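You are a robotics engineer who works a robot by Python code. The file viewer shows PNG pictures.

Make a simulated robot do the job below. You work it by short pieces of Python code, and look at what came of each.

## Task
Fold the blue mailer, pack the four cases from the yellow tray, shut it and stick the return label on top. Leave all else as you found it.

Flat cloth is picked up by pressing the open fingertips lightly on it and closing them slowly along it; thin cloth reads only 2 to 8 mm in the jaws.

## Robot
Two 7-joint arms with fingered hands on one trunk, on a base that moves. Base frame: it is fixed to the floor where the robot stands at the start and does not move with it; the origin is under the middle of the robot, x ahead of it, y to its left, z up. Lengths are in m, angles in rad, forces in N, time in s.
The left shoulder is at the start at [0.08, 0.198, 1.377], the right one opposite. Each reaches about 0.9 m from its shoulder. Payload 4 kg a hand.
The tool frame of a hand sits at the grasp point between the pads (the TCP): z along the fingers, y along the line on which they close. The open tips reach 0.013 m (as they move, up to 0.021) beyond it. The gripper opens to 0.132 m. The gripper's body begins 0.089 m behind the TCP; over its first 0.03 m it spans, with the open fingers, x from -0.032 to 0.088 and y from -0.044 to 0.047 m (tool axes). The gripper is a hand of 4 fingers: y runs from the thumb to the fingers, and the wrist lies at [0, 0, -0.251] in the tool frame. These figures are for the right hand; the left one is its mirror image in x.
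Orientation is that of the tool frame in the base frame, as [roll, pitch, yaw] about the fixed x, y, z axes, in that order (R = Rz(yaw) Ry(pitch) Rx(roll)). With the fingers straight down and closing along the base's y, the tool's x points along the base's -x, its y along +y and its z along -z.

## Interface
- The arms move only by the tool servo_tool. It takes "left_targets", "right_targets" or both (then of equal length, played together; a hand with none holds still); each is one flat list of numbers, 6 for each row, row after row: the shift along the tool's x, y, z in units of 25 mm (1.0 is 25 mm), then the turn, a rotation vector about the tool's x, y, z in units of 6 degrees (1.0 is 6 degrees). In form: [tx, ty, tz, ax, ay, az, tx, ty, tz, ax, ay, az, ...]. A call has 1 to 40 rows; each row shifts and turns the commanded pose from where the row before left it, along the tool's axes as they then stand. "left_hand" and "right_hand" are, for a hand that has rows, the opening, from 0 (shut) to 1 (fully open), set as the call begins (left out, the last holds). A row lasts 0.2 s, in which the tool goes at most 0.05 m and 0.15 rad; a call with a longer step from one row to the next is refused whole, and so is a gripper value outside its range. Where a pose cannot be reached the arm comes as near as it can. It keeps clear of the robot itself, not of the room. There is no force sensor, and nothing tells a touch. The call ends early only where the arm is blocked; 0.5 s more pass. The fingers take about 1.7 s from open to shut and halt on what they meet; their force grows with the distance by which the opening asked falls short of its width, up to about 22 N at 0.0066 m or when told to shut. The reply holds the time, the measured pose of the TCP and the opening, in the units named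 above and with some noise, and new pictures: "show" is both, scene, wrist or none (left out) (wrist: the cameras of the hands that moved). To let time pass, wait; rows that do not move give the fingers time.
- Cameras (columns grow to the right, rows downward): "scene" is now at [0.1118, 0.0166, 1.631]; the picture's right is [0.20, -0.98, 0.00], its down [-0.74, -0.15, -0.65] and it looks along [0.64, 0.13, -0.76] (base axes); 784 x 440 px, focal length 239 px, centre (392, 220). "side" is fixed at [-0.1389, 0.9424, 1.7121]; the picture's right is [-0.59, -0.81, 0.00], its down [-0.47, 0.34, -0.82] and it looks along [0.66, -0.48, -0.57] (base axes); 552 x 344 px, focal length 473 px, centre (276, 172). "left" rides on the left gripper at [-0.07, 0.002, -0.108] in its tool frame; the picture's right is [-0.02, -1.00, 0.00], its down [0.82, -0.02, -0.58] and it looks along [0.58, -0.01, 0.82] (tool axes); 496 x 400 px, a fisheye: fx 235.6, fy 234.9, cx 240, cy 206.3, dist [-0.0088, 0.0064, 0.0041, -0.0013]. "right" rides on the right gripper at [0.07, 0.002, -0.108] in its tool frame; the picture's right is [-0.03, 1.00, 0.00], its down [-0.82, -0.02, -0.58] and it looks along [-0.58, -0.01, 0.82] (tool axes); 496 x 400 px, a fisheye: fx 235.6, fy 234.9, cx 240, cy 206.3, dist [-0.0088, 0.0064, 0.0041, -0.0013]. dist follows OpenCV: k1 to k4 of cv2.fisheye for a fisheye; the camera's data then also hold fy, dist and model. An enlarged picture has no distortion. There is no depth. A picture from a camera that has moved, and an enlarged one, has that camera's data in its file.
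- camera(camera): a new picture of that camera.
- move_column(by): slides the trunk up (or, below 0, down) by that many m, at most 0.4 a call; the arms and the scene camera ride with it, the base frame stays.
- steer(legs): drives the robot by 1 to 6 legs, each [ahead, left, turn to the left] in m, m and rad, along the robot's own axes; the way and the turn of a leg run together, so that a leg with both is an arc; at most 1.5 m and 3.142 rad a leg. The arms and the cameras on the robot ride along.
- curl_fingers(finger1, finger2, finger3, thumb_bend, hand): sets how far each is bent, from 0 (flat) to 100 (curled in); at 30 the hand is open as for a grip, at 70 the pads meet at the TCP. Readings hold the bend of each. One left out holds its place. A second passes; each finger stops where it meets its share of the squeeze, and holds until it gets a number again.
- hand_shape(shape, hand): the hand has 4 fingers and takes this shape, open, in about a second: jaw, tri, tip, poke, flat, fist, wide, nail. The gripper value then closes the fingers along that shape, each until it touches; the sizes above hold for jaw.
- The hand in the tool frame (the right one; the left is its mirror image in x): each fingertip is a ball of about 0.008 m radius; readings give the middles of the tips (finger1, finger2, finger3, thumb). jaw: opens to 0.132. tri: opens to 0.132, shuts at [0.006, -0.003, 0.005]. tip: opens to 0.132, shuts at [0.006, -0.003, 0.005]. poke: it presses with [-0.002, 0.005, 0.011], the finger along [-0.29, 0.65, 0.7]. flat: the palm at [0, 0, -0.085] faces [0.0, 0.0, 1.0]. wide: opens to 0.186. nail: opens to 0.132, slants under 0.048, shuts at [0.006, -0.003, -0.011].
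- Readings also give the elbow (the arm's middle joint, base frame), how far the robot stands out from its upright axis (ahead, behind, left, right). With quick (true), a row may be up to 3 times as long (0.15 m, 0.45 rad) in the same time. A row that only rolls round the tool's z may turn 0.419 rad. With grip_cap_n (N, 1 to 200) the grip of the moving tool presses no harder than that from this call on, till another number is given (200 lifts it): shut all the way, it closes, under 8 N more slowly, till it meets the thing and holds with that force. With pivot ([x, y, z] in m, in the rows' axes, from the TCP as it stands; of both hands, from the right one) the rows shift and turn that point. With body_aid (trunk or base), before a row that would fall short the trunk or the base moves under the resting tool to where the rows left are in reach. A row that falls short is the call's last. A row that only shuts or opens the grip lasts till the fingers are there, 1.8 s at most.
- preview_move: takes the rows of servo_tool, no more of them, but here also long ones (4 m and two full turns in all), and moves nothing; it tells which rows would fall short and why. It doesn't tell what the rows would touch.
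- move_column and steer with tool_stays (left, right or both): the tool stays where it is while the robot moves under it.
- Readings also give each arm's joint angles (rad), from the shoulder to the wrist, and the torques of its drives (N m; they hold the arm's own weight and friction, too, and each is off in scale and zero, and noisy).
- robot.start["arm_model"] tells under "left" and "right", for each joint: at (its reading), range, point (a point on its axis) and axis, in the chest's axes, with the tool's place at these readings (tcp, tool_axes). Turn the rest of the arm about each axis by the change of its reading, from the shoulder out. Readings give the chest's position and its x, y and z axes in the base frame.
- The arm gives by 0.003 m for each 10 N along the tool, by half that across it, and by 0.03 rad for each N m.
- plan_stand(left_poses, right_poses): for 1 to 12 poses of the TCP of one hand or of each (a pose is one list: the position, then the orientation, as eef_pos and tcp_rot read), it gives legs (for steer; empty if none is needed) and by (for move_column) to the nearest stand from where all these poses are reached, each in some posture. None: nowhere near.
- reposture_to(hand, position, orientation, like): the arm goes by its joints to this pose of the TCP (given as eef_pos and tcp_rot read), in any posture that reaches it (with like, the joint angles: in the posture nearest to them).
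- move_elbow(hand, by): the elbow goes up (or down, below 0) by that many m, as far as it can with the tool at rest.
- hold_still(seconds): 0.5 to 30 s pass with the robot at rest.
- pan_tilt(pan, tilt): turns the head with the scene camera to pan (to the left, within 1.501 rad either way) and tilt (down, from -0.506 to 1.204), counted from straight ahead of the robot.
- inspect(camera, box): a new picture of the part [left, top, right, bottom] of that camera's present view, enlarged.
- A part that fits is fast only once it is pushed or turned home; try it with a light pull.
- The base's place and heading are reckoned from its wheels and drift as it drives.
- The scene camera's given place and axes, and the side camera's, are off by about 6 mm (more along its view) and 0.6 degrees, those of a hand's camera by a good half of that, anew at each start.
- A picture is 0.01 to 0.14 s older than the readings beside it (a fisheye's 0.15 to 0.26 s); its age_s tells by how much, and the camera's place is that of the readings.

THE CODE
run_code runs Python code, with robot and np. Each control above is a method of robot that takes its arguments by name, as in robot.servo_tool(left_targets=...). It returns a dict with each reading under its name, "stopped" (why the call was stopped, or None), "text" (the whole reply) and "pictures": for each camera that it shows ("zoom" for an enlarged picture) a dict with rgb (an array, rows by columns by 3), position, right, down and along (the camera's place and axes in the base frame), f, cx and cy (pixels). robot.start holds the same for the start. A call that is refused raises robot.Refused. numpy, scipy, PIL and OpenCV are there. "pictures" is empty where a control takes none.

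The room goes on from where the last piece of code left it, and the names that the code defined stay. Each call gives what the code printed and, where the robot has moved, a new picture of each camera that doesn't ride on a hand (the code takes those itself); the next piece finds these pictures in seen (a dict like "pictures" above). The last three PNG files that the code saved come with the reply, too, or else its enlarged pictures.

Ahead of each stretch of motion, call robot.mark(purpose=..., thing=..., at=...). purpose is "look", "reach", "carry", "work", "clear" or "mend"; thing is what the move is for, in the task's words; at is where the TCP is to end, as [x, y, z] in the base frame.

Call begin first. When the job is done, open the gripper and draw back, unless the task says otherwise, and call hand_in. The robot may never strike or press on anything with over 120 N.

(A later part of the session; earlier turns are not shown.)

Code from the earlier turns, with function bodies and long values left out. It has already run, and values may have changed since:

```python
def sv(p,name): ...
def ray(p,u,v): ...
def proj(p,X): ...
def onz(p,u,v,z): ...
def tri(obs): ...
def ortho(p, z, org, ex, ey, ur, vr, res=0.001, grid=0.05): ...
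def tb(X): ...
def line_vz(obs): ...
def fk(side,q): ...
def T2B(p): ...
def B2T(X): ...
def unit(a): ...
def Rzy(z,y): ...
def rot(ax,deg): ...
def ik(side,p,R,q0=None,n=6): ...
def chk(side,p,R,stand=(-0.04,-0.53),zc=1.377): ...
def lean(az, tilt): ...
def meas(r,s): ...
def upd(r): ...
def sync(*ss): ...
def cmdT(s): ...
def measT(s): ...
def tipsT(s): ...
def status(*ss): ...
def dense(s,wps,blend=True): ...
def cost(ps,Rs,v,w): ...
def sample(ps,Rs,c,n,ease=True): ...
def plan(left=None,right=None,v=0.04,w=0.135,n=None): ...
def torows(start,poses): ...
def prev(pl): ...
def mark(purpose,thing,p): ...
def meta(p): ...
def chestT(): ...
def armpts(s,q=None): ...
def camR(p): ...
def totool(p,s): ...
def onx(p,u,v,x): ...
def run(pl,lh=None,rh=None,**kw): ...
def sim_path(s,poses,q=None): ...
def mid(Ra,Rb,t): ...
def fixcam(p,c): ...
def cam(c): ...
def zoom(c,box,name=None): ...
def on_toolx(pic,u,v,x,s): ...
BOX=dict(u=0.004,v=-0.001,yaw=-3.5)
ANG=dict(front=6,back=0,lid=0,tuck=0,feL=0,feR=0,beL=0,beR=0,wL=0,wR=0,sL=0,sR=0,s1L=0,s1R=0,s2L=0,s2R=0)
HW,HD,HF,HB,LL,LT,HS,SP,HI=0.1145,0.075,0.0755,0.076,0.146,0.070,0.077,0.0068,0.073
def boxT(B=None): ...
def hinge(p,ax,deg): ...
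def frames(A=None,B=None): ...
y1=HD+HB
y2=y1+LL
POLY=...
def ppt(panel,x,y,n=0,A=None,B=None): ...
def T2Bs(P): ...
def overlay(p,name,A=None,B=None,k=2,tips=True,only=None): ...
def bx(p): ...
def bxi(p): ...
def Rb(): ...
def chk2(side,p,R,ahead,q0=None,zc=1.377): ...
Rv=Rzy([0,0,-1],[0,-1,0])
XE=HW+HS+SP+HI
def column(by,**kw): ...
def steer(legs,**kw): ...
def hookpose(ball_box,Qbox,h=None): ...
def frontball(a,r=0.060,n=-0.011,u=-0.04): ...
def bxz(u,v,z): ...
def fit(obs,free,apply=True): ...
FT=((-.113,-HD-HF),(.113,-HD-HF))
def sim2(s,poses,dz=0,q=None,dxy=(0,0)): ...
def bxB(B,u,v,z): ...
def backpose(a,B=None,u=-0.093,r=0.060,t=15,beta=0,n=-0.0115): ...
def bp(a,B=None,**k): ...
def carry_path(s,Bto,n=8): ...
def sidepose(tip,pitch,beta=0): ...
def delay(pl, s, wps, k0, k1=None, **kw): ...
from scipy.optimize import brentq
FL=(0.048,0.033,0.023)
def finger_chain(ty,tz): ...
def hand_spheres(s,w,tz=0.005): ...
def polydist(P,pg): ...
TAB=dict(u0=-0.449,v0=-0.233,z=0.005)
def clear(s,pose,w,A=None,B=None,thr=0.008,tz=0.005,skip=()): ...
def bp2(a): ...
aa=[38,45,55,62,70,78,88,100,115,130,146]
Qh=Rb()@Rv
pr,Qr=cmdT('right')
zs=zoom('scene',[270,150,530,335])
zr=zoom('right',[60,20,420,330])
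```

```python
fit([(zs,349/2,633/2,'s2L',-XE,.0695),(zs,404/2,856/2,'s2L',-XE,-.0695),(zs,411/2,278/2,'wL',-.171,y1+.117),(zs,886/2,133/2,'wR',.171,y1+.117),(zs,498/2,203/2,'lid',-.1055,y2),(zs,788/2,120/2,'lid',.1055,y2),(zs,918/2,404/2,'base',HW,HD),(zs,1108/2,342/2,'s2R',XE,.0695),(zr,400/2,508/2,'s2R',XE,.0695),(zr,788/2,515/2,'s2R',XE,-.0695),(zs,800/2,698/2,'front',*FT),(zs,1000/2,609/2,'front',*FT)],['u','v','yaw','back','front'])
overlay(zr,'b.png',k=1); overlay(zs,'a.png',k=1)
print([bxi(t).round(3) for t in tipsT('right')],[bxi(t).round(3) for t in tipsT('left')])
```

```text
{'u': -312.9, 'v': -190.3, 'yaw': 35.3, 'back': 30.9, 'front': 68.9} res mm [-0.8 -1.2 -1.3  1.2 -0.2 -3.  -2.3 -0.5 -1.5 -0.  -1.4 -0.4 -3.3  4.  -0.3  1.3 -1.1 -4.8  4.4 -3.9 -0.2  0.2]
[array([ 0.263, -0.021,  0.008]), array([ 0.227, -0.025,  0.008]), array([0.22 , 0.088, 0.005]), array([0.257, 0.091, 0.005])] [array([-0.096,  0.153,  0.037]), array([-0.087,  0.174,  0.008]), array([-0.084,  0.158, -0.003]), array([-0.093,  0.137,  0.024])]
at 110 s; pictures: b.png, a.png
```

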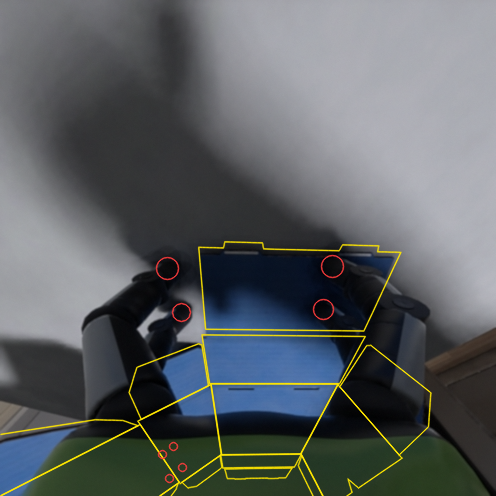

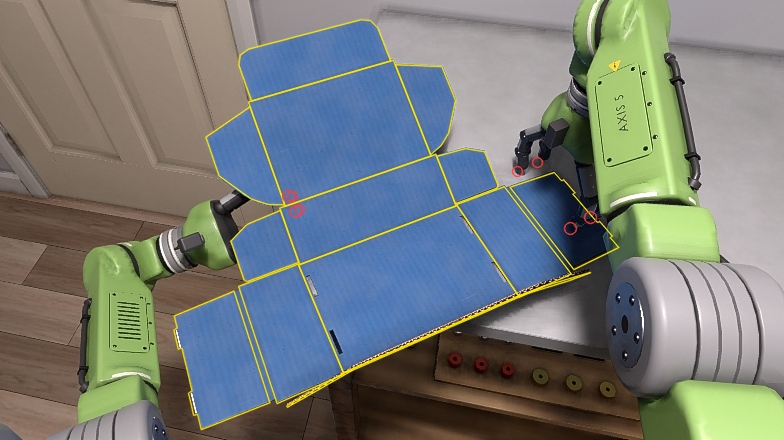

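```python
BOX['u']-=0.002; BOX['v']-=0.001
Qh=Rb()@Rv; pr,Qr=cmdT('right')
pl=plan(right=[([pr[0],pr[1],0.033],Qr),(bxz(0.234,0.001,0.031),Qh)],v=0.011)
pl=delay(pl,'left',[backpose(24,u=-0.092,r=0.066,t=15,beta=0)],0,3)
run(pl); 
zs=zoom('scene',[270,150,530,335]); overlay(zs,'a.png',k=1)
zr=zoom('right',[60,20,420,330]); overlay(zr,'b.png',k=1)
```

```text
at 112 s; pictures: scene, side, a.png, b.png
```

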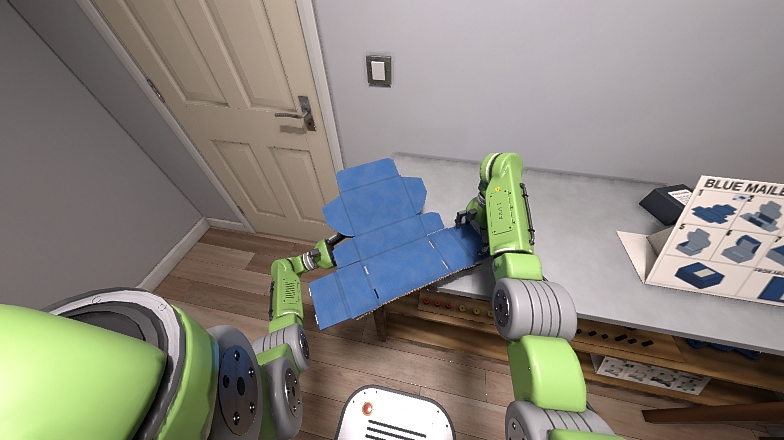

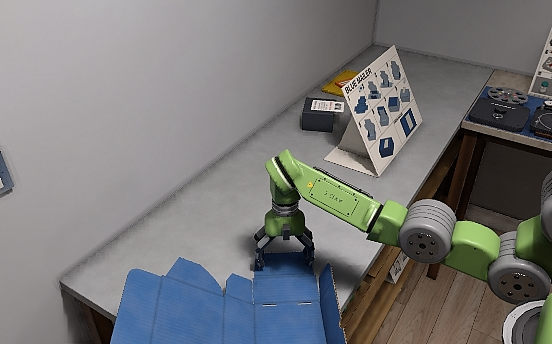

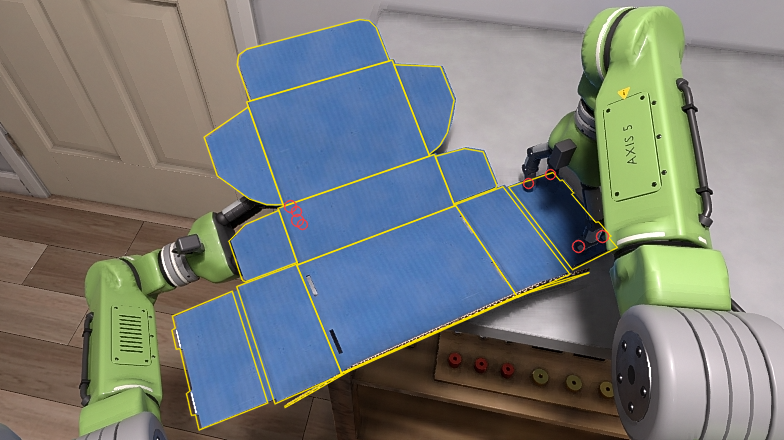

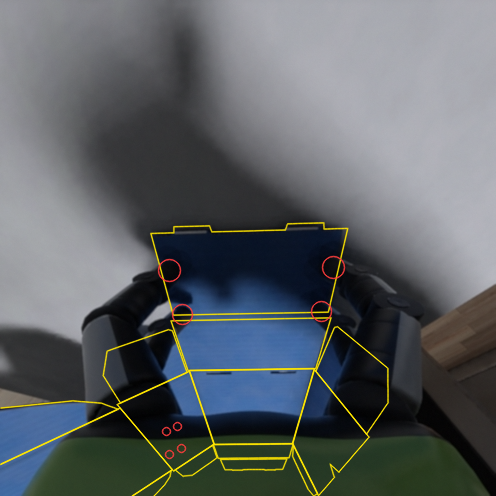

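```python
ANG['back']=31
run(plan(right=[(bxz(0.234,0.001,-0.003),Qh)],v=0.012))
Lw=[bp2(a) for a in (38,45,55,62,70,78,88,100,112)]
pl=plan(left=Lw,v=0.016,w=0.11); t=prev(pl); print(len(pl['left']),t[:100])
if t.startswith('every'):
    mark('work','back wall of the blue mailer',bp2(150)[0])
    run(pl); status(); ANG['back']=110
    zs=zoom('scene',[270,150,530,335]); overlay(zs,'b.png',k=2)
```

```text
16 every row is in reach
left fingertips at the last pose, as now bent (base frame): [[0.324, 0.62, 0.9
t 117.4 stopped None
left p [-0.375  -0.151   0.0974] err mm [-1.1 -4.5  2.8] rot err deg [ 0.4  0.1 -0.3] w 0.0043 jaw [69.0, 69.0, 69.0, 68.0]
  q [0.307, 0.141, 0.574, 1.285, 2.443, -2.733, -0.255] tq [-0.28, 6.69, 9.16, 5.68, 1.7, 0.66, -0.08]
  tips [[-0.368, -0.1708, 0.1026], [-0.3659, -0.1345, 0.107], [-0.3726, -0.1316, 0.0885], [-0.3759, -0.1682, 0.0843]]
right p [-0.1266 -0.0553  0.0213] err mm [-2.   0.  24.3] rot err deg [-0.  -0.3  0.7] w 0.0965 jaw [41.0, 41.0, 40.0, 41.0]
  q [-0.11, 0.318, 1.133, 0.36, 2.313, 2.279, -1.349] tq [-1.38, 0.17, -5.0, -2.46, 0.45, -0.54, 0.41]
  tips [[-0.0791, -0.0896, 0.0169], [-0.1083, -0.1108, 0.0162], [-0.1749, -0.0186, 0.0167], [-0.144, 0.0009, 0.0163]]
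at 117 s; pictures: scene, side, b.png
```

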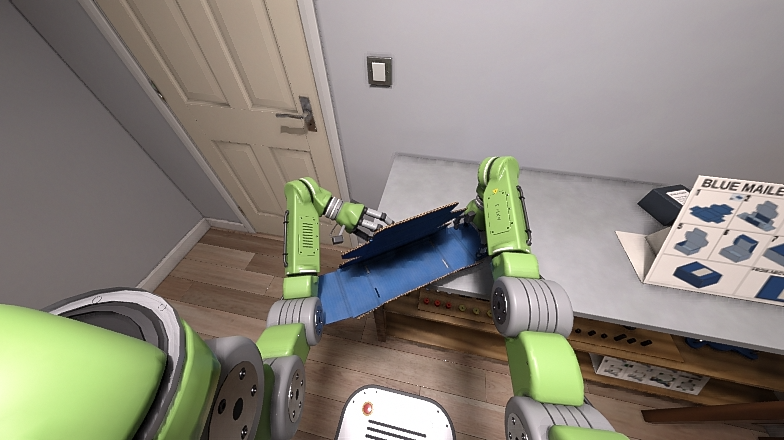

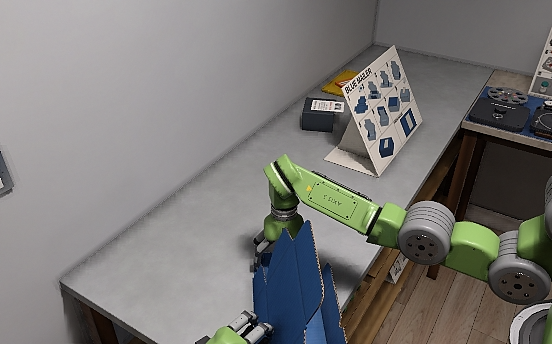

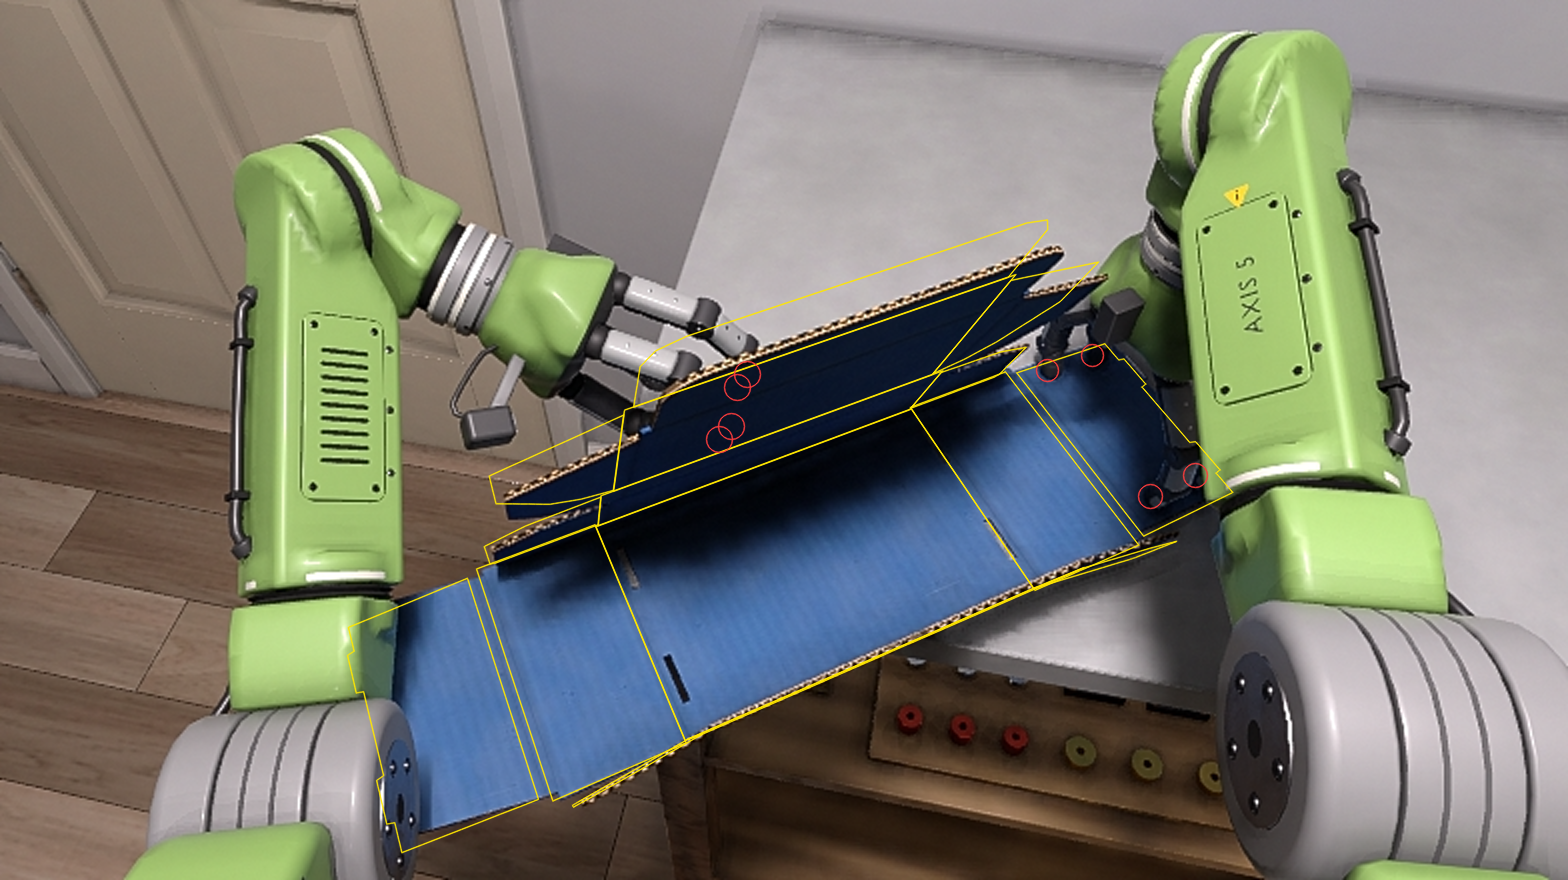

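```python
def armclear(s,q,A=None,B=None,thr=0.03):
    pts,_=armpts(s,q); X=[];r=[]
    for a,b,ra in((pts[3],pts[4],0.062),(pts[4],pts[5],0.045)):
        for f in np.linspace(0,1,6): X.append(a+(b-a)*f); r.append(ra)
    X=np.array(X);r=np.array(r); F=frames(A,B); out={}
    for pn,pg in POLY.items():
        Mi=np.linalg.inv(F[pn]); d=polydist(X@Mi[:3,:3].T+Mi[:3,3],pg)-r
        if d.min()<thr: out[pn]=(int(d.argmin()),round(d.min()*1000))
    return out
aa=(122,132,141,149); Lw=[bp2(a) for a in aa]; qs=sim2('left',Lw)
for a,q in zip(aa,qs): print(a,armclear('left',q[1:],dict(back=a),thr=0.05),armclear('right',None,dict(back=a),thr=0.05))
pl=plan(left=Lw,v=0.012,w=0.1); t=prev(pl); print(t[:60])
```

```text
122 {'beL': (5, 50), 'wL': (5, 34), 's2L': (1, 36)} {'tuck': (8, 32), 'wR': (9, 49)}
132 {'wL': (5, 35), 's2L': (2, 31)} {'tuck': (5, 6)}
141 {'feL': (4, 50), 'wL': (5, 37), 's2L': (3, 30)} {'lid': (5, 50), 'tuck': (5, -5)}
149 {'feL': (5, 45), 'wL': (5, 41), 's2L': (4, 31)} {'tuck': (5, 14)}
every row is in reach
left fingertips at the last pose, as n
at 117 s; pictures: scene, side
```

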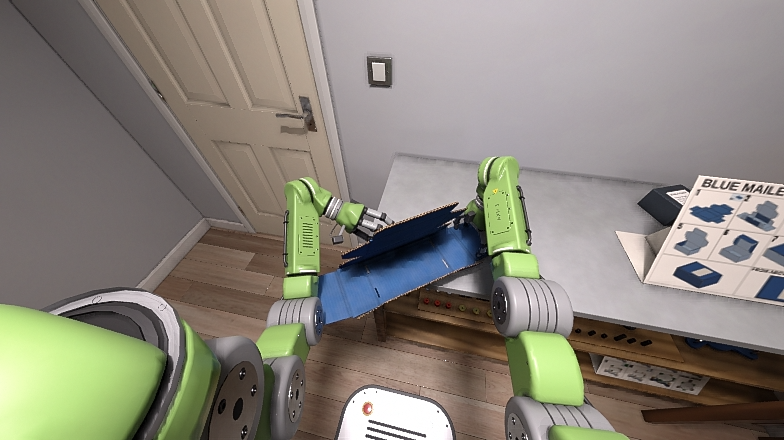

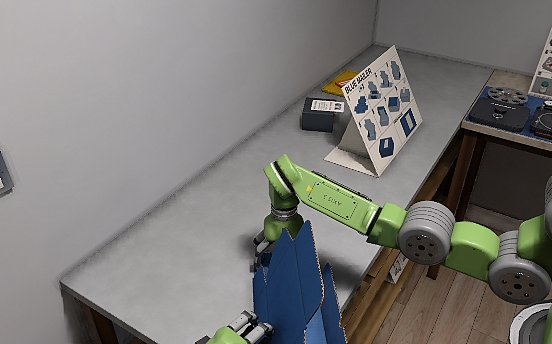

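```python
run(pl); status(); ANG['back']=146
zs=zoom('scene',[270,170,530,355]); overlay(zs,'b.png',k=2)
zl=zoom('left',[60,20,420,330]); overlay(zl,'a.png',k=1)
```

```text
t 119.5 stopped None
left p [-0.346  -0.1913  0.0833] err mm [-2.2 -2.9  8.7] rot err deg [ 0.7 -0.2  0.1] w 0.0043 jaw [69.0, 69.0, 69.0, 69.0]
  q [0.185, -0.112, 0.494, 1.913, 1.89, -2.475, -0.794] tq [-1.71, -0.36, 2.23, 1.82, 0.34, -0.84, -0.15]
  tips [[-0.3402, -0.2105, 0.0752], [-0.3324, -0.1816, 0.0962], [-0.3441, -0.17, 0.085], [-0.3533, -0.1986, 0.0652]]
right p [-0.1269 -0.0551  0.0212] err mm [-2.4  0.2 24.2] rot err deg [-0.2 -0.4  1. ] w 0.0961 jaw [41.0, 41.0, 40.0, 41.0]
  q [-0.11, 0.321, 1.127, 0.356, 2.311, 2.278, -1.353] tq [-1.05, -1.05, -4.61, -2.19, 0.56, -0.27, 0.47]
  tips [[-0.0793, -0.0893, 0.0169], [-0.1084, -0.1106, 0.0163], [-0.1749, -0.0193, 0.0171], [-0.1446, 0.001, 0.016]]
at 121 s; pictures: scene, side, b.png, a.png
```

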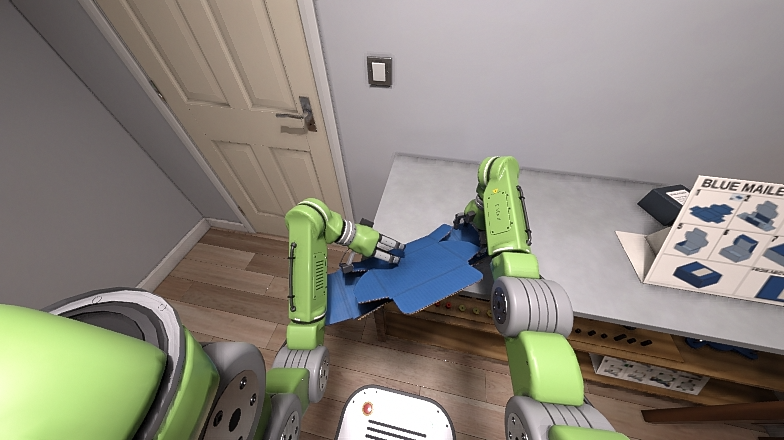

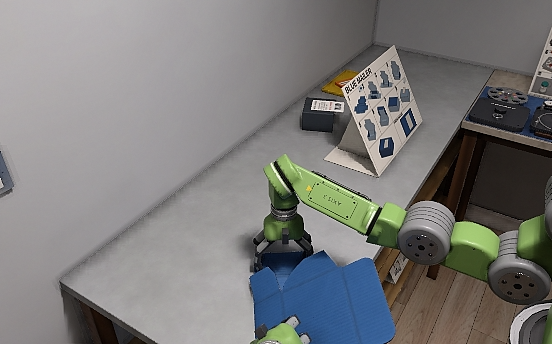

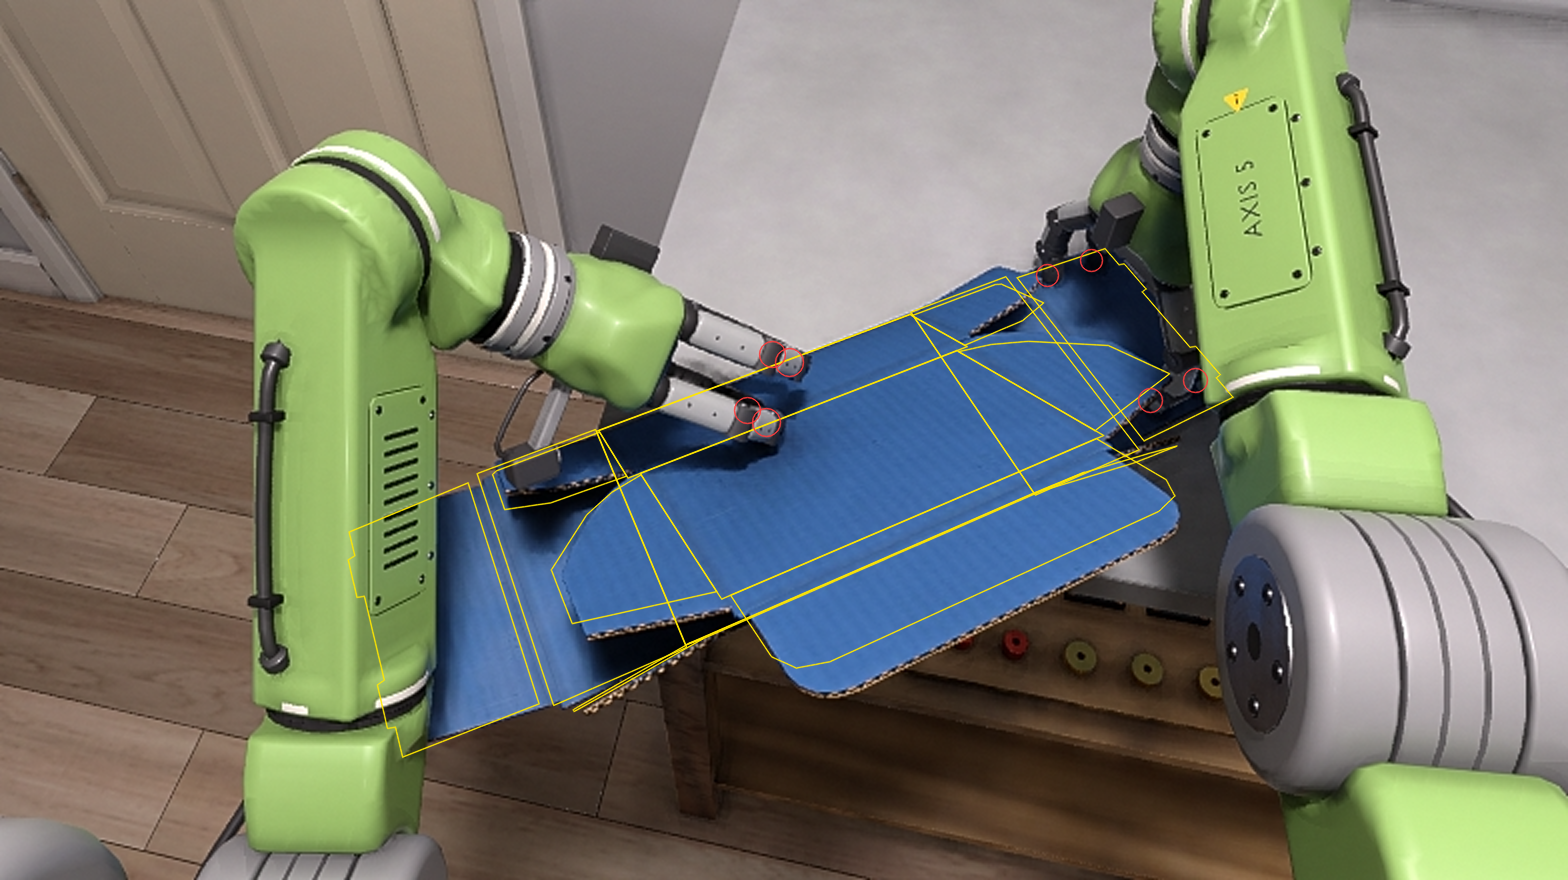

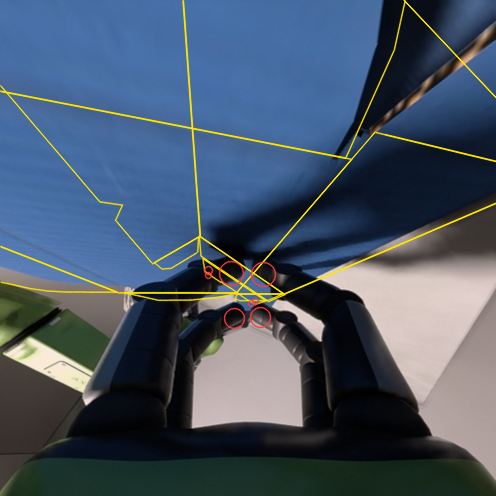

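```python
Lw=[bp2(a) for a in (132,118,102,88,76,66,56,50)]
run(plan(left=Lw,v=0.02,w=0.135)); status('left'); ANG['back']=62
zs=zoom('scene',[270,150,530,335]); overlay(zs,'b.png',k=2)
zl=zoom('left',[60,20,420,330]); overlay(zl,'a.png',k=1)
```

```text
t 125.4 stopped None
left p [-0.4705 -0.1261  0.0439] err mm [-0.8 -0.9  1.4] rot err deg [ 0.5 -0.1  0.1] w 0.0043 jaw [69.0, 69.0, 69.0, 68.0]
  q [0.564, 0.227, 0.398, 0.74, 2.595, -2.417, -0.131] tq [0.05, 6.77, 9.65, 6.22, 1.49, 0.56, -0.09]
  tips [[-0.4656, -0.1325, 0.0633], [-0.4715, -0.1053, 0.0406], [-0.4641, -0.1164, 0.0259], [-0.4614, -0.1444, 0.0483]]
at 125 s; pictures: scene, side, b.png, a.png
```

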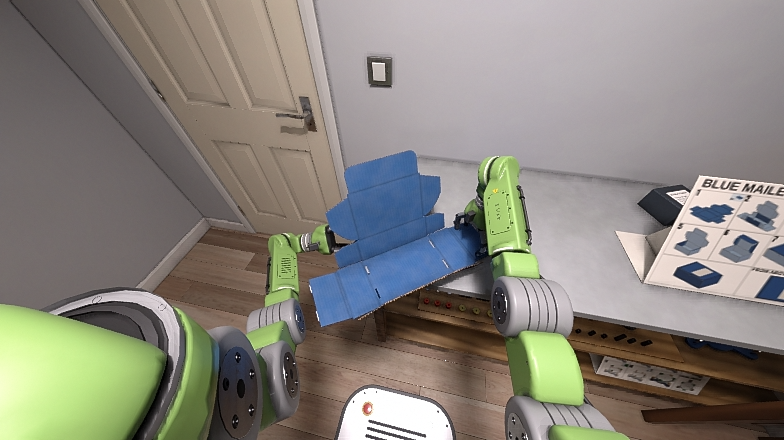

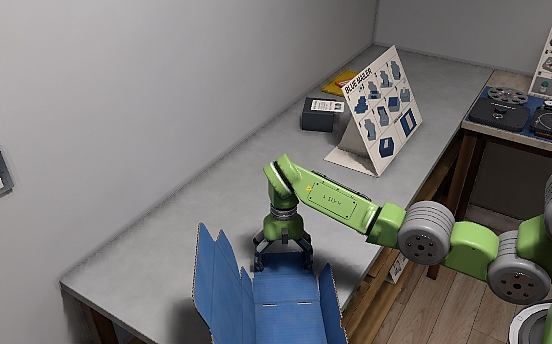

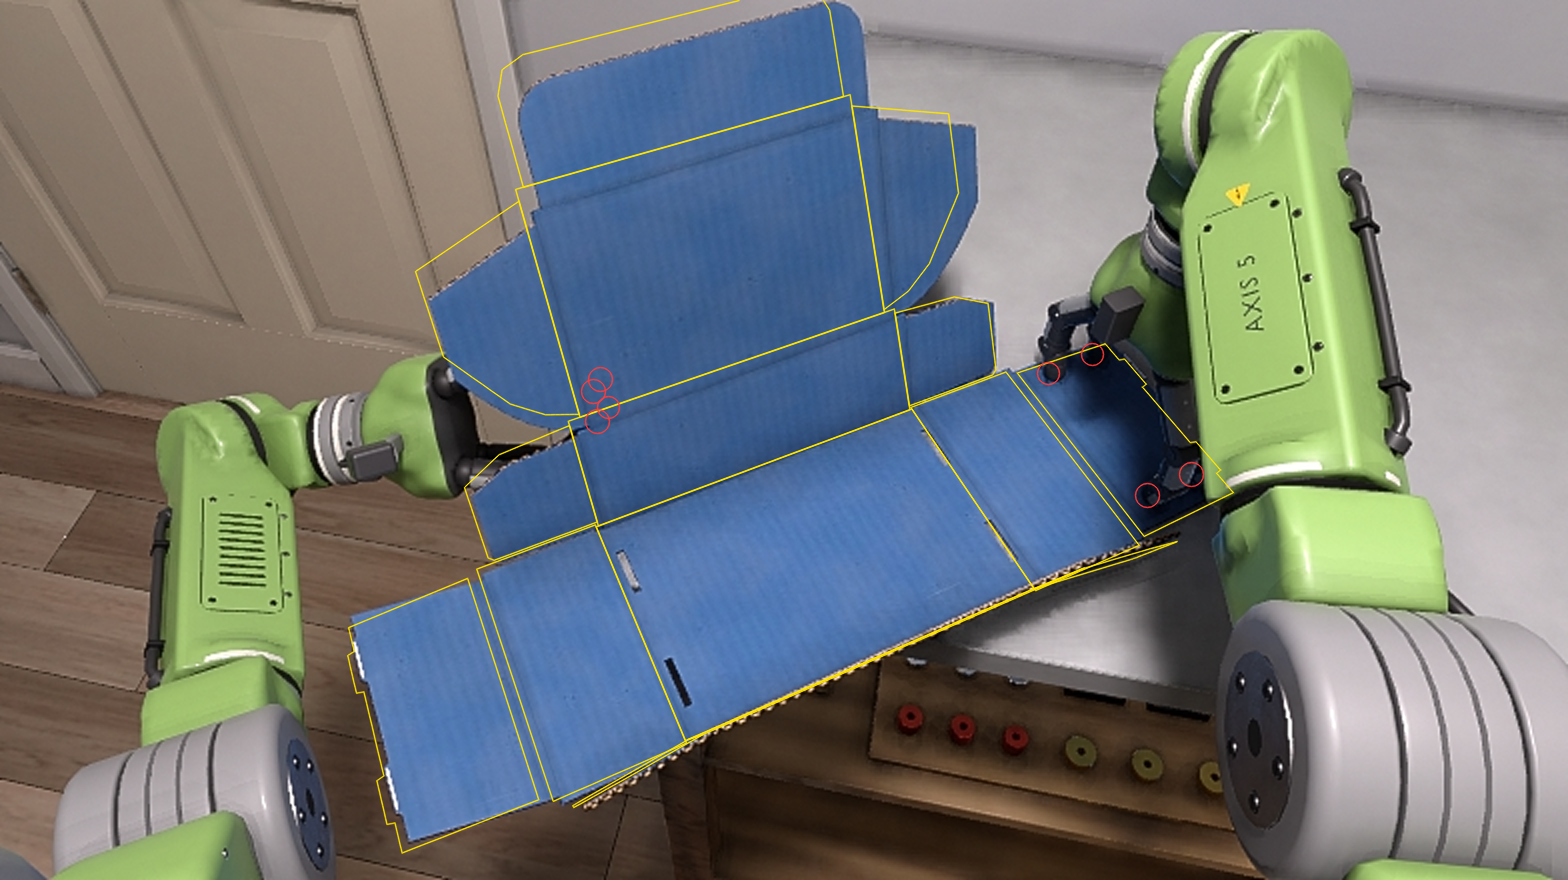

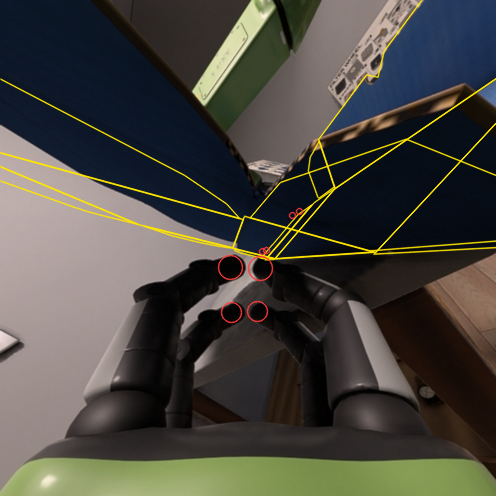

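```python
ANG.update(back=70,lid=3,beL=-5,beR=-10,sL=0)
fit([(zs,429/2,300/2,'wL',-.171,y1+.117),(zs,975/2,126/2,'wR',.171,y1+.117),(zs,533/2,212/2,'lid',-.1055,y2),(zs,877/2,108/2,'lid',.1055,y2),(zs,916/2,403/2,'base',HW,HD),(zs,600/2,524/2,'base',-HW,HD),(zs,1108/2,344/2,'s2R',XE,.0695),
 (zs,476/2,493/2,'beL',-.183,HD+.057),(zs,993/2,302/2,'beR',.183,HD+.057),(zs,700/2,384/2,'back',(-.1,y1),(.1,y1)),(zs,353/2,616/2,'s2L',-XE,.0695),(zs,410/2,840/2,'s2L',-XE,-.0695),
 (zs,800/2,692/2,'front',*FT),(zs,1000/2,603/2,'front',*FT),(zs,586/2,808/2,'feL',-.183,-HD-.057)],['u','v','yaw','back','lid','front','beL','beR','sL','feL'])
overlay(zs,'b.png',k=2,tips=False)
```

```text
{'u': -310.4, 'v': -190.1, 'yaw': 36.1, 'back': 65.8, 'lid': 8.6, 'front': 70.2, 'beL': 1.0, 'beR': -0.6, 'sL': 7.9, 'feL': -6.1} res mm [ 0.  -3.1  1.2 -2.1  1.3 -0.7  2.8 -0.8 -0.3  2.8  1.5  2.9 -0.8 -3.  -2.3  1.  -0.   0.  -1.2 -2.4 -0.7 -1.   1.9  0.4 -0.4  0.3 -0.2]
at 125 s; pictures: b.png
```

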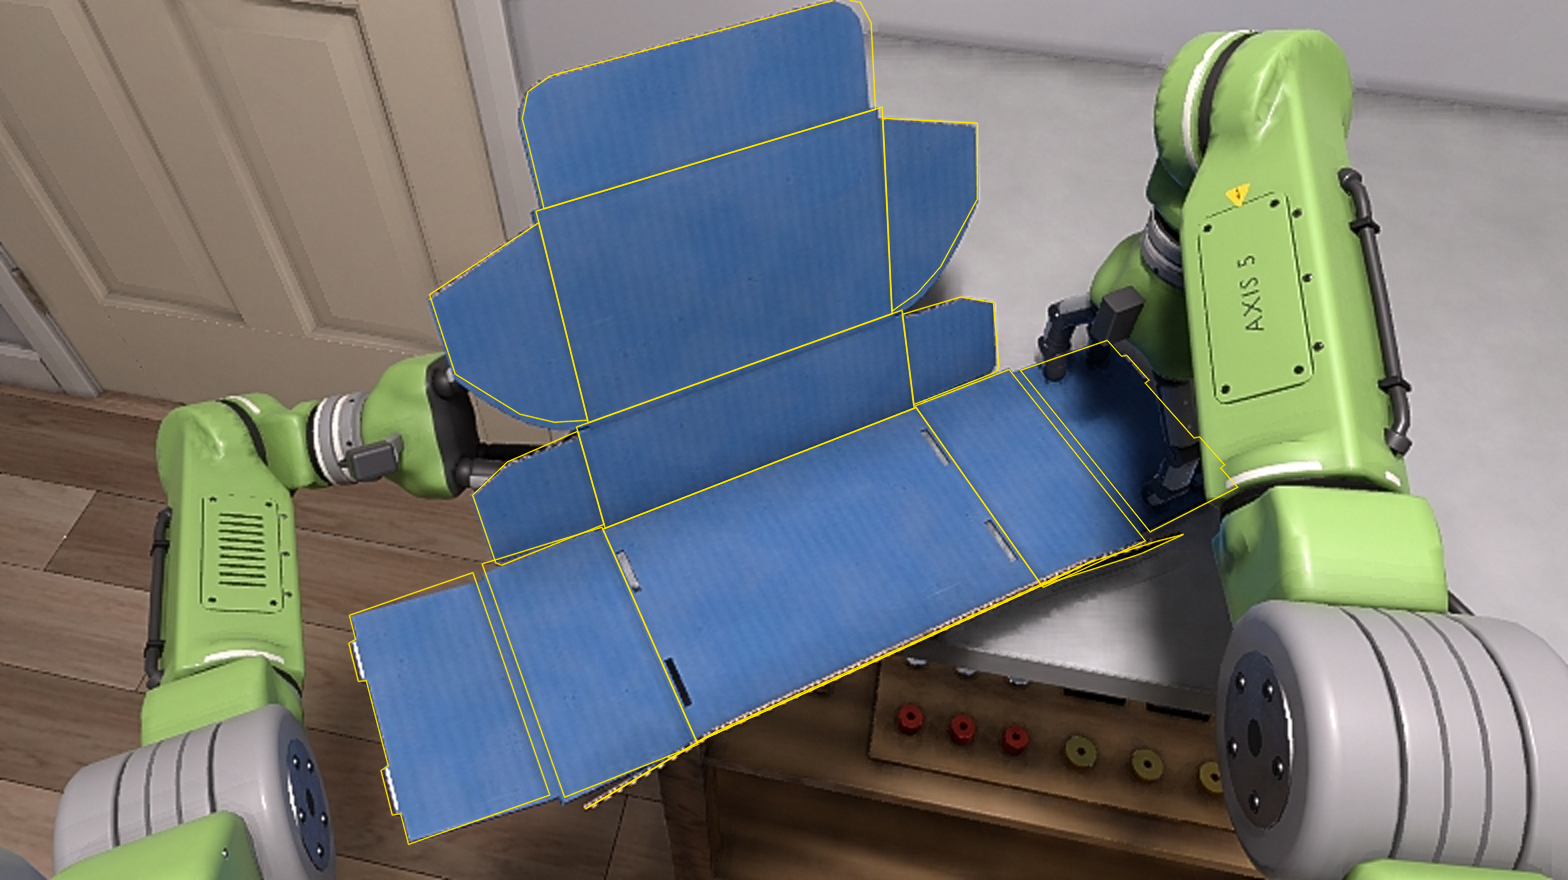

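```python
BOX.update(u=-0.3135,v=-0.191,yaw=35.7); ANG.update(back=66,lid=8,front=70,beL=-3,beR=-5,feL=-6,feR=-6,sL=0)
def sidehand(s,tip,tilt,az=0,B=None):
    # hand from its own side (left hand from -u); camera toward the front; tip = middle of the four fingertips
    g=-1 if s=='left' else 1; t=np.radians(tilt)
    z=np.array([-g*np.sin(t),0,-np.cos(t)]); x=np.array([0,-g*1.,0]); Q=rot([0,0,1],az)@np.stack([x,np.cross(z,x),z],1)
    M=boxT(B); Q=M[:3,:3]@Q; return ((M@np.r_[tip,1])[:3]-Q@np.array([0,0,0.005]),Q)
def pdist(s,pose,w,pn,A,B=None,tz=0.005):
    C,r,nm=hand_spheres(s,w,tz); X=pose[0]+C@pose[1].T; Mi=np.linalg.inv(frames(A,B)[pn]); Y=X@Mi[:3,:3].T+Mi[:3,3]
    d=polydist(Y,POLY[pn])-r; i=d.argmin(); return d[i],nm[i],Y[i]
def interp_poses(P,k=4):
    out=[]
    for (p0,Q0),(p1,Q1) in zip(P[:-1],P[1:]):
        for f in np.arange(k)/k: out.append((p0+(p1-p0)*f,mid(Q0,Q1,f)))
    return out+[P[-1]]
def sim_ear(s,P,pn,A,B=None,w=0.004,phi=-5):
    for i,pose in enumerate(interp_poses(P)):
        while phi<175 and pdist(s,pose,w,pn,{**A,pn:phi},B)[0]<0: phi+=1.5
        if i%4==0:
            d,nm,Y=pdist(s,pose,w,pn,{**A,pn:phi},B)
            print('  phi',phi,nm,'gap',round(d*1000),'l,r',round(abs(Y[0])-0.113,3),round(abs(Y[1])-HD,3),clear(s,pose,w,{**A,pn:phi},B,thr=0.006,skip=(pn,)))
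BT=dict(u=-0.335,v=-0.085,yaw=20)
EB=[(-0.174,0.137,0.036),(-0.168,0.093,0.042),(-0.151,0.062,0.048),(-0.124,0.034,0.05),(-0.095,0.014,0.05),(-0.072,0.03,0.046),(-0.066,0.042,0.043)]
EF=[(u,-v+0.002,z-0.002) for u,v,z in EB]
for bk in(66,80):
    print('back',bk); sim_ear('left',[sidehand('left',p,58,B=BT) for p in EB],'beL',dict(back=bk),BT)
for fr in(70,82):
    print('front',fr); sim_ear('left',[sidehand('left',p,58,B=BT) for p in EF],'feL',dict(front=fr,beL=68),BT)
print(sim2('left',[sidehand('left',p,58,B=BT) for p in EB[::2]+EF[::2]]).round(2))
```

```text
back 66
  phi -5 cam+f2 gap 3 l,r 0.06 0.069 {}
  phi 38.5 cam+f2 gap 1 l,r 0.062 0.067 {}
  phi 68.5 cam+tip gap 1 l,r 0.06 0.039 {}
  phi 97.0 far+tip gap 0 l,r 0.044 0.044 {}
  phi 121.0 far+tip gap 2 l,r 0.066 0.036 {}
  phi 145.0 far+tip gap 1 l,r 0.065 0.039 {}
  phi 160.0 far-tip gap 1 l,r 0.049 0.025 {}
back 80
  phi -5 cam+f2 gap 17 l,r 0.062 0.068 {}
  phi 25.0 cam+f2 gap 1 l,r 0.054 0.066 {}
  phi 64.0 cam+tip gap 1 l,r 0.051 0.05 {}
  phi 100.0 far+tip gap 1 l,r 0.031 0.054 {}
  phi 125.5 far+tip gap 1 l,r 0.056 0.05 {}
  phi 154.0 far+tip gap 1 l,r 0.057 0.049 {}
  phi 167.5 far-tip gap 0 l,r 0.045 0.031 {}
front 70
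  phi -5 far+f2 gap 5 l,r 0.06 0.065 {}
  phi 37.0 far+f2 gap 1 l,r 0.06 0.066 {}
  phi 68.5 far+tip gap 1 l,r 0.058 0.04 {}
  phi 97.0 cam+tip gap 0 l,r 0.042 0.045 {}
  phi 121.0 cam+tip gap 1 l,r 0.065 0.038 {'beL': ('far-f1', 4)}
  phi 146.5 cam+tip gap 1 l,r 0.064 0.039 {}
  phi 160.0 cam-tip gap 0 l,r 0.048 0.025 {}
front 82
  phi -5 far+f2 gap 17 l,r 0.064 0.07 {}
  phi 23.5 far+f2 gap 0 l,r 0.054 0.064 {}
  phi 64.0 far+tip gap 1 l,r 0.051 0.049 {}
  phi 100.0 cam+tip gap 0 l,r 0.031 0.052 {}
  phi 125.5 cam+tip gap 1 l,r 0.056 0.05 {'beL': ('far-f1', 4)}
  phi 154.0 cam+tip gap 1 l,r 0.057 0.048 {}
  phi 167.5 cam-tip gap 1 l,r 0.045 0.03 {}
[[ 0.    0.52  0.67  0.26  0.78  1.82 -2.24 -0.75]
 [ 0.    0.5   0.27  0.51  1.13  1.97 -2.39 -0.45]
 [ 0.    0.39  0.08  0.57  1.35  1.91 -2.3  -0.38]
 [ 0.    0.33  0.19  0.5   1.26  1.8  -2.18 -0.47]
 [ 0.    0.68 -0.6   1.01  1.53  2.31 -2.76 -0.21]
 [ 0.    0.55 -0.34  0.97  1.32  2.09 -2.52 -0.33]
 [ 0.    0.39 -0.15  0.86  1.23  1.88 -2.27 -0.44]
 [ 0.    0.32 -0.24  0.86  1.35  1.8  -2.18 -0.45]]
at 125 s; pictures: none, as the robot has not moved
```

```python
BT=dict(u=-0.336,v=-0.085,yaw=13)
Qg=Rb()@Rzy(lean(-90,17),[0,-1,0]); Pg=ppt('front',0.05,-HD-0.042,-0.0015)
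pr,Qr=cmdT('right'); p0,Q0=cmdT('left')
Rw=[([pr[0],pr[1],0.05],Qr),(bxz(0.19,-0.02,0.115),mid(Qr,Qg,0.3)),(Pg-0.075*Qg[:,2],Qg),(Pg,Qg)]
Lwait=sidehand('left',(-0.245,0.12,0.06),58,B=BT)
Lw=[(p0+Rb()@np.array([-0.10,0.015,0.005]),Q0),Lwait]
pl=plan(left=Lw,right=Rw,v=0.028,w=0.11); t=prev(pl); print(len(pl['left']),t[:150]); print(sim2('right',pl['right']).round(2)[::3]); print(sim2('left',pl['left']).round(2)[::3])
for p in pl['left'][::2]: print(clear('left',p,0.004,thr=0.006),end=' ')
for p in pl['right'][::2]: print(clear('right',p,0.07,thr=0.006),end=' ')
print(clear('left',Lwait,0.004,B=BT,thr=0.04))
print(sim2('left',[sidehand('left',p,58,B=BT) for p in EB[::2]+EF[::2]]).round(2))
```

```text
15 left hand would fall short: row 4 (row 4: joint 5, 6 at its end (1 is at the shoulder); short by 0.006 m and 0.0 rad; another posture of the arm reach
[[ 0.   -0.1   0.32  1.1   0.36  2.34  2.24 -1.32]
 [ 0.   -0.12  0.22  1.4   0.32  2.23  2.43 -1.43]
 [ 0.   -0.16 -0.15  1.66  0.6   2.13  2.62 -1.51]
 [ 0.   -0.25 -0.55  1.66  1.16  2.01  2.79 -1.55]
 [ 0.   -0.34 -0.65  1.43  1.52  2.1   2.69 -1.38]]
[[ 0.    0.59  0.25  0.39  0.72  2.62 -2.46 -0.1 ]
 [ 0.    0.74  0.3   0.79  0.03  2.8  -2.86 -0.01]
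 [ 0.    0.73  0.53  0.6   0.08  2.59 -2.79 -0.23]
 [ 0.    0.68  0.74  0.34  0.3   2.33 -2.65 -0.46]
 [ 0.    0.63  0.97  0.1   0.42  2.02 -2.47 -0.76]]
{} {} {} {} {} {} {} {} {'table': ('cam-tip', -6), 's2R': ('cam+tip', -8)} {} {} {} {} {} {} {} {}
[[ 0.    0.48  1.08 -0.05  0.45  1.73 -2.15 -1.04]
 [ 0.    0.47  0.46  0.43  0.93  2.01 -2.45 -0.53]
 [ 0.    0.38  0.21  0.54  1.18  2.   -2.42 -0.4 ]
 [ 0.    0.32  0.32  0.45  1.11  1.88 -2.27 -0.52]
 [ 0.    0.67 -0.6   1.38  1.02  2.35 -2.86 -0.31]
 [ 0.    0.54 -0.26  1.16  0.94  2.14 -2.61 -0.42]
 [ 0.    0.39 -0.07  1.    0.92  1.93 -2.35 -0.53]
 [ 0.    0.33 -0.2   1.03  1.04  1.88 -2.29 -0.53]]
at 125 s; pictures: scene, side
```

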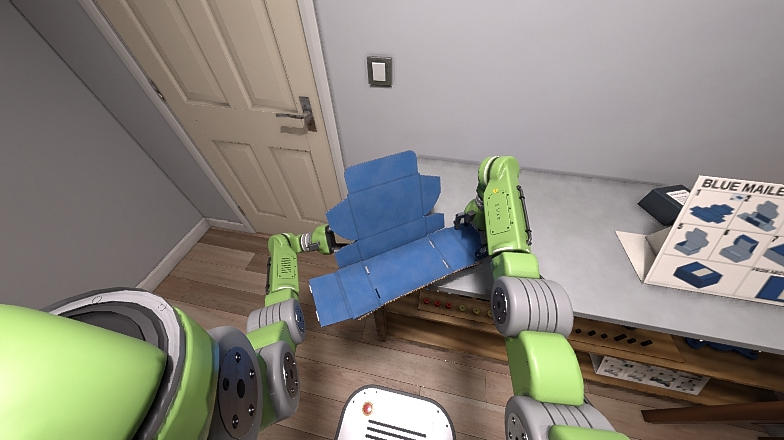

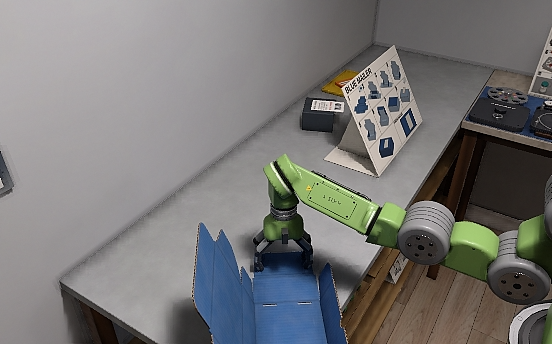

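```python
def twopose(s,O,I,v=0.0,B=None,lean_v=0):
    # O, I: outer and inner fingertip in (inward from side crease, height)
    g=-1 if s=='left' else 1; O=np.array(O);I=np.array(I); d=I-O; tilt=np.degrees(np.arctan2(d[1],d[0])); m=(O+I)/2
    return sidehand(s,(g*(HW+0.0012-m[0]),v,m[1]),tilt,B=B),np.linalg.norm(d)-0.016
def Iball(phi,l):
    p=np.radians(phi); return np.array([0,0.0756])+0.0068*np.array([np.sin(p/2),np.cos(p/2)])+l*np.array([np.sin(p),np.cos(p)])+0.0094*np.array([-np.cos(p),np.sin(p)])
def rollpose(s,phi,l,w,aO=-0.0085,B=None):
    I=Iball(phi,l); d=w+0.016; da=I[0]-aO; dz=np.sqrt(max(d*d-da*da,0)); return twopose(s,(aO,I[1]-dz),I,B=B)[0]
def leftset(B):
    P=[sidehand('left',p,52,az=a,B=B) for p,a in zip(EB[::2],(6,10,10,10))]+[sidehand('left',p,45,az=5,B=B) for p in EF[::2]]
    P+=[sidehand('left',(-0.16,0,-0.062),72,B=B),sidehand('left',(-0.128,0,0.045),72,B=B)]+[rollpose('left',f,l,0.06,B=B) for f,l in((30,.046),(60,.047),(90,.05),(120,.058))]+[sidehand('left',(-0.112,0,0.026),0,B=B),sidehand('left',(-0.112,0,0.09),0,B=B)]
    return P
def score(B,dz,dxy=(0,0)):
    s=sim2('left',leftset(B),dz,q=[0.5,0.6,0.3,0.8,1.8,-2.2,-0.7],dxy=dxy)
    r=sim2('right',[(bxB(B,0.06,0,0.02),rot([0,0,1],B['yaw'])@Rv)],dz,dxy=dxy)
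    return np.r_[s[:,0].max(),s[:,2].min(),s[:,2].max(),s[:,6].min(),s[:,5].max(),r[0,0],r[0,2]].round(3)
for yaw in(15,25):
  for v in(-0.085,-0.11):
    for dz in(0,0.06):
        print(yaw,v,dz,score(dict(u=-0.336,v=v,yaw=yaw),dz))
```

```text
15 -0.085 0 [ 0.    -0.665  0.695 -2.862  2.182  0.     0.474]
15 -0.085 0.06 [ 0.    -0.441  0.764 -2.862  2.129  0.     0.465]
15 -0.11 0 [ 0.    -0.784  0.575 -2.862  2.237  0.     0.334]
15 -0.11 0.06 [ 0.    -0.585  0.609 -2.862  2.167  0.     0.321]
25 -0.085 0 [ 0.    -0.574  0.387 -2.862  2.075  0.     0.538]
25 -0.085 0.06 [ 0.    -0.457  0.406 -2.862  2.007  0.     0.535]
25 -0.11 0 [ 0.005 -0.717  0.287 -2.862  2.115  0.     0.393]
25 -0.11 0.06 [ 0.    -0.608  0.307 -2.862  2.043  0.     0.377]
at 125 s; pictures: none, as the robot has not moved
```

```python
for B,dz in((dict(u=-0.336,v=-0.075,yaw=22),0.09),(dict(u=-0.336,v=-0.06,yaw=25),0.06)):
    print(sim2('left',leftset(B),dz,q=[0.5,0.6,0.3,0.8,1.8,-2.2,-0.7]).round(2))
    print(sim2('right',[(bxB(B,0.06,0,0.02),rot([0,0,1],B['yaw'])@Rv)],dz).round(2))
```

```text
[[ 0.    0.5   0.57  0.21  0.8   1.53 -1.93 -0.94]
 [ 0.    0.47  0.14  0.42  1.23  1.57 -2.01 -0.67]
 [ 0.    0.34 -0.03  0.45  1.44  1.5  -1.93 -0.58]
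 [ 0.    0.28  0.06  0.47  1.28  1.42 -1.81 -0.65]
 [ 0.    0.54 -0.41  0.44  1.9   1.73 -2.39 -0.45]
 [ 0.    0.44 -0.17  0.42  1.71  1.66 -2.31 -0.42]
 [ 0.    0.29  0.01  0.37  1.56  1.51 -2.12 -0.45]
 [ 0.    0.21 -0.06  0.36  1.65  1.44 -2.04 -0.44]
 [ 0.    0.6   0.41 -0.04  0.83  1.87 -2.02 -1.32]
 [ 0.    0.53  0.17  0.17  1.26  1.99 -2.13 -0.85]
 [ 0.    0.49  0.12  0.26  1.38  1.99 -2.14 -0.68]
 [ 0.    0.36  0.12  0.33  1.52  1.73 -2.26 -0.42]
 [ 0.    0.2   0.15  0.39  1.52  1.52 -2.41 -0.23]
 [ 0.    0.11  0.18  0.36  1.49  1.35 -2.42 -0.21]
 [ 0.   -0.06  0.24  0.43  1.32  1.11 -2.65 -0.02]
 [ 0.   -0.06  0.11  0.89  1.06  1.3  -2.86  0.17]]
[[ 0.   -0.38  0.6   0.6   0.38  2.52  1.93 -0.64]]
[[ 0.    0.5   0.51  0.27  0.91  1.55 -1.98 -0.8 ]
 [ 0.    0.46  0.13  0.44  1.32  1.57 -2.03 -0.55]
 [ 0.    0.32 -0.01  0.46  1.51  1.48 -1.94 -0.46]
 [ 0.    0.26  0.06  0.49  1.33  1.41 -1.82 -0.54]
 [ 0.    0.49 -0.45  0.52  1.94  1.72 -2.37 -0.33]
 [ 0.    0.41 -0.19  0.51  1.73  1.66 -2.31 -0.3 ]
 [ 0.    0.27 -0.01  0.47  1.56  1.5  -2.14 -0.34]
 [ 0.    0.19 -0.07  0.45  1.64  1.42 -2.05 -0.33]
 [ 0.    0.59  0.26  0.08  1.    1.89 -2.01 -1.17]
 [ 0.    0.52  0.09  0.28  1.32  1.97 -2.07 -0.77]
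 [ 0.    0.47  0.06  0.37  1.42  1.96 -2.09 -0.61]
 [ 0.    0.34  0.07  0.48  1.49  1.72 -2.24 -0.34]
 [ 0.    0.19  0.11  0.55  1.45  1.53 -2.43 -0.13]
 [ 0.    0.1   0.15  0.53  1.4   1.37 -2.46 -0.11]
 [ 0.   -0.06  0.22  0.63  1.18  1.17 -2.72  0.1 ]
 [ 0.   -0.06  0.12  1.06  0.88  1.3  -2.86  0.23]]
[[ 0.   -0.37  0.71  0.55  0.35  2.5   1.96 -0.72]]
at 125 s; pictures: none, as the robot has not moved
```

```python
BT=dict(u=-0.336,v=-0.075,yaw=22)
pr,Qr=cmdT('right'); p0,Q0=cmdT('left')
La=sidehand('left',(-0.165,0.15,0.035),78,az=4); Lb=sidehand('left',(-0.225,0.15,0.02),62,az=8)
Lw=[(La[0],mid(Q0,La[1],0.6)),Lb]
Rw=[([pr[0],pr[1],0.04],Qr),(bxz(0.15,-0.012,0.045),mid(Qr,Qg,0.3))]
pl=plan(left=Lw,right=Rw,v=0.028,w=0.12); t=prev(pl); print(len(pl['left']),t[:150]); print(sim2('left',pl['left']).round(2)[::2])
for p in pl['left']: print(clear('left',p,0.004,thr=0.006),end=' ')
print()
for p in pl['right']: print(clear('right',p,0.07,thr=0.006),end=' ')
```

```text
10 every row is in reach
left fingertips at the last pose, as now bent (base frame): [[0.21, 0.791, 0.891], [0.224, 0.824, 0.892], [0.216, 0.828, 0.874],
[[ 0.    0.58  0.2   0.42  0.79  2.55 -2.4  -0.15]
 [ 0.    0.68  0.07  0.5   0.96  2.46 -2.38 -0.23]
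 [ 0.    0.78 -0.04  0.56  1.11  2.38 -2.37 -0.34]
 [ 0.    0.84 -0.14  0.62  1.29  2.22 -2.37 -0.36]
 [ 0.    0.89 -0.22  0.66  1.46  2.05 -2.35 -0.42]]
{} {} {} {} {} {} {} {} {} {} 
{'table': ('cam+f2', -8), 's2R': ('far+f2', -7)} {'table': ('cam-tip', 1), 's2R': ('cam-tip', -2)} {} {} {} {} {} {} {} {}
at 125 s; pictures: scene, side
```

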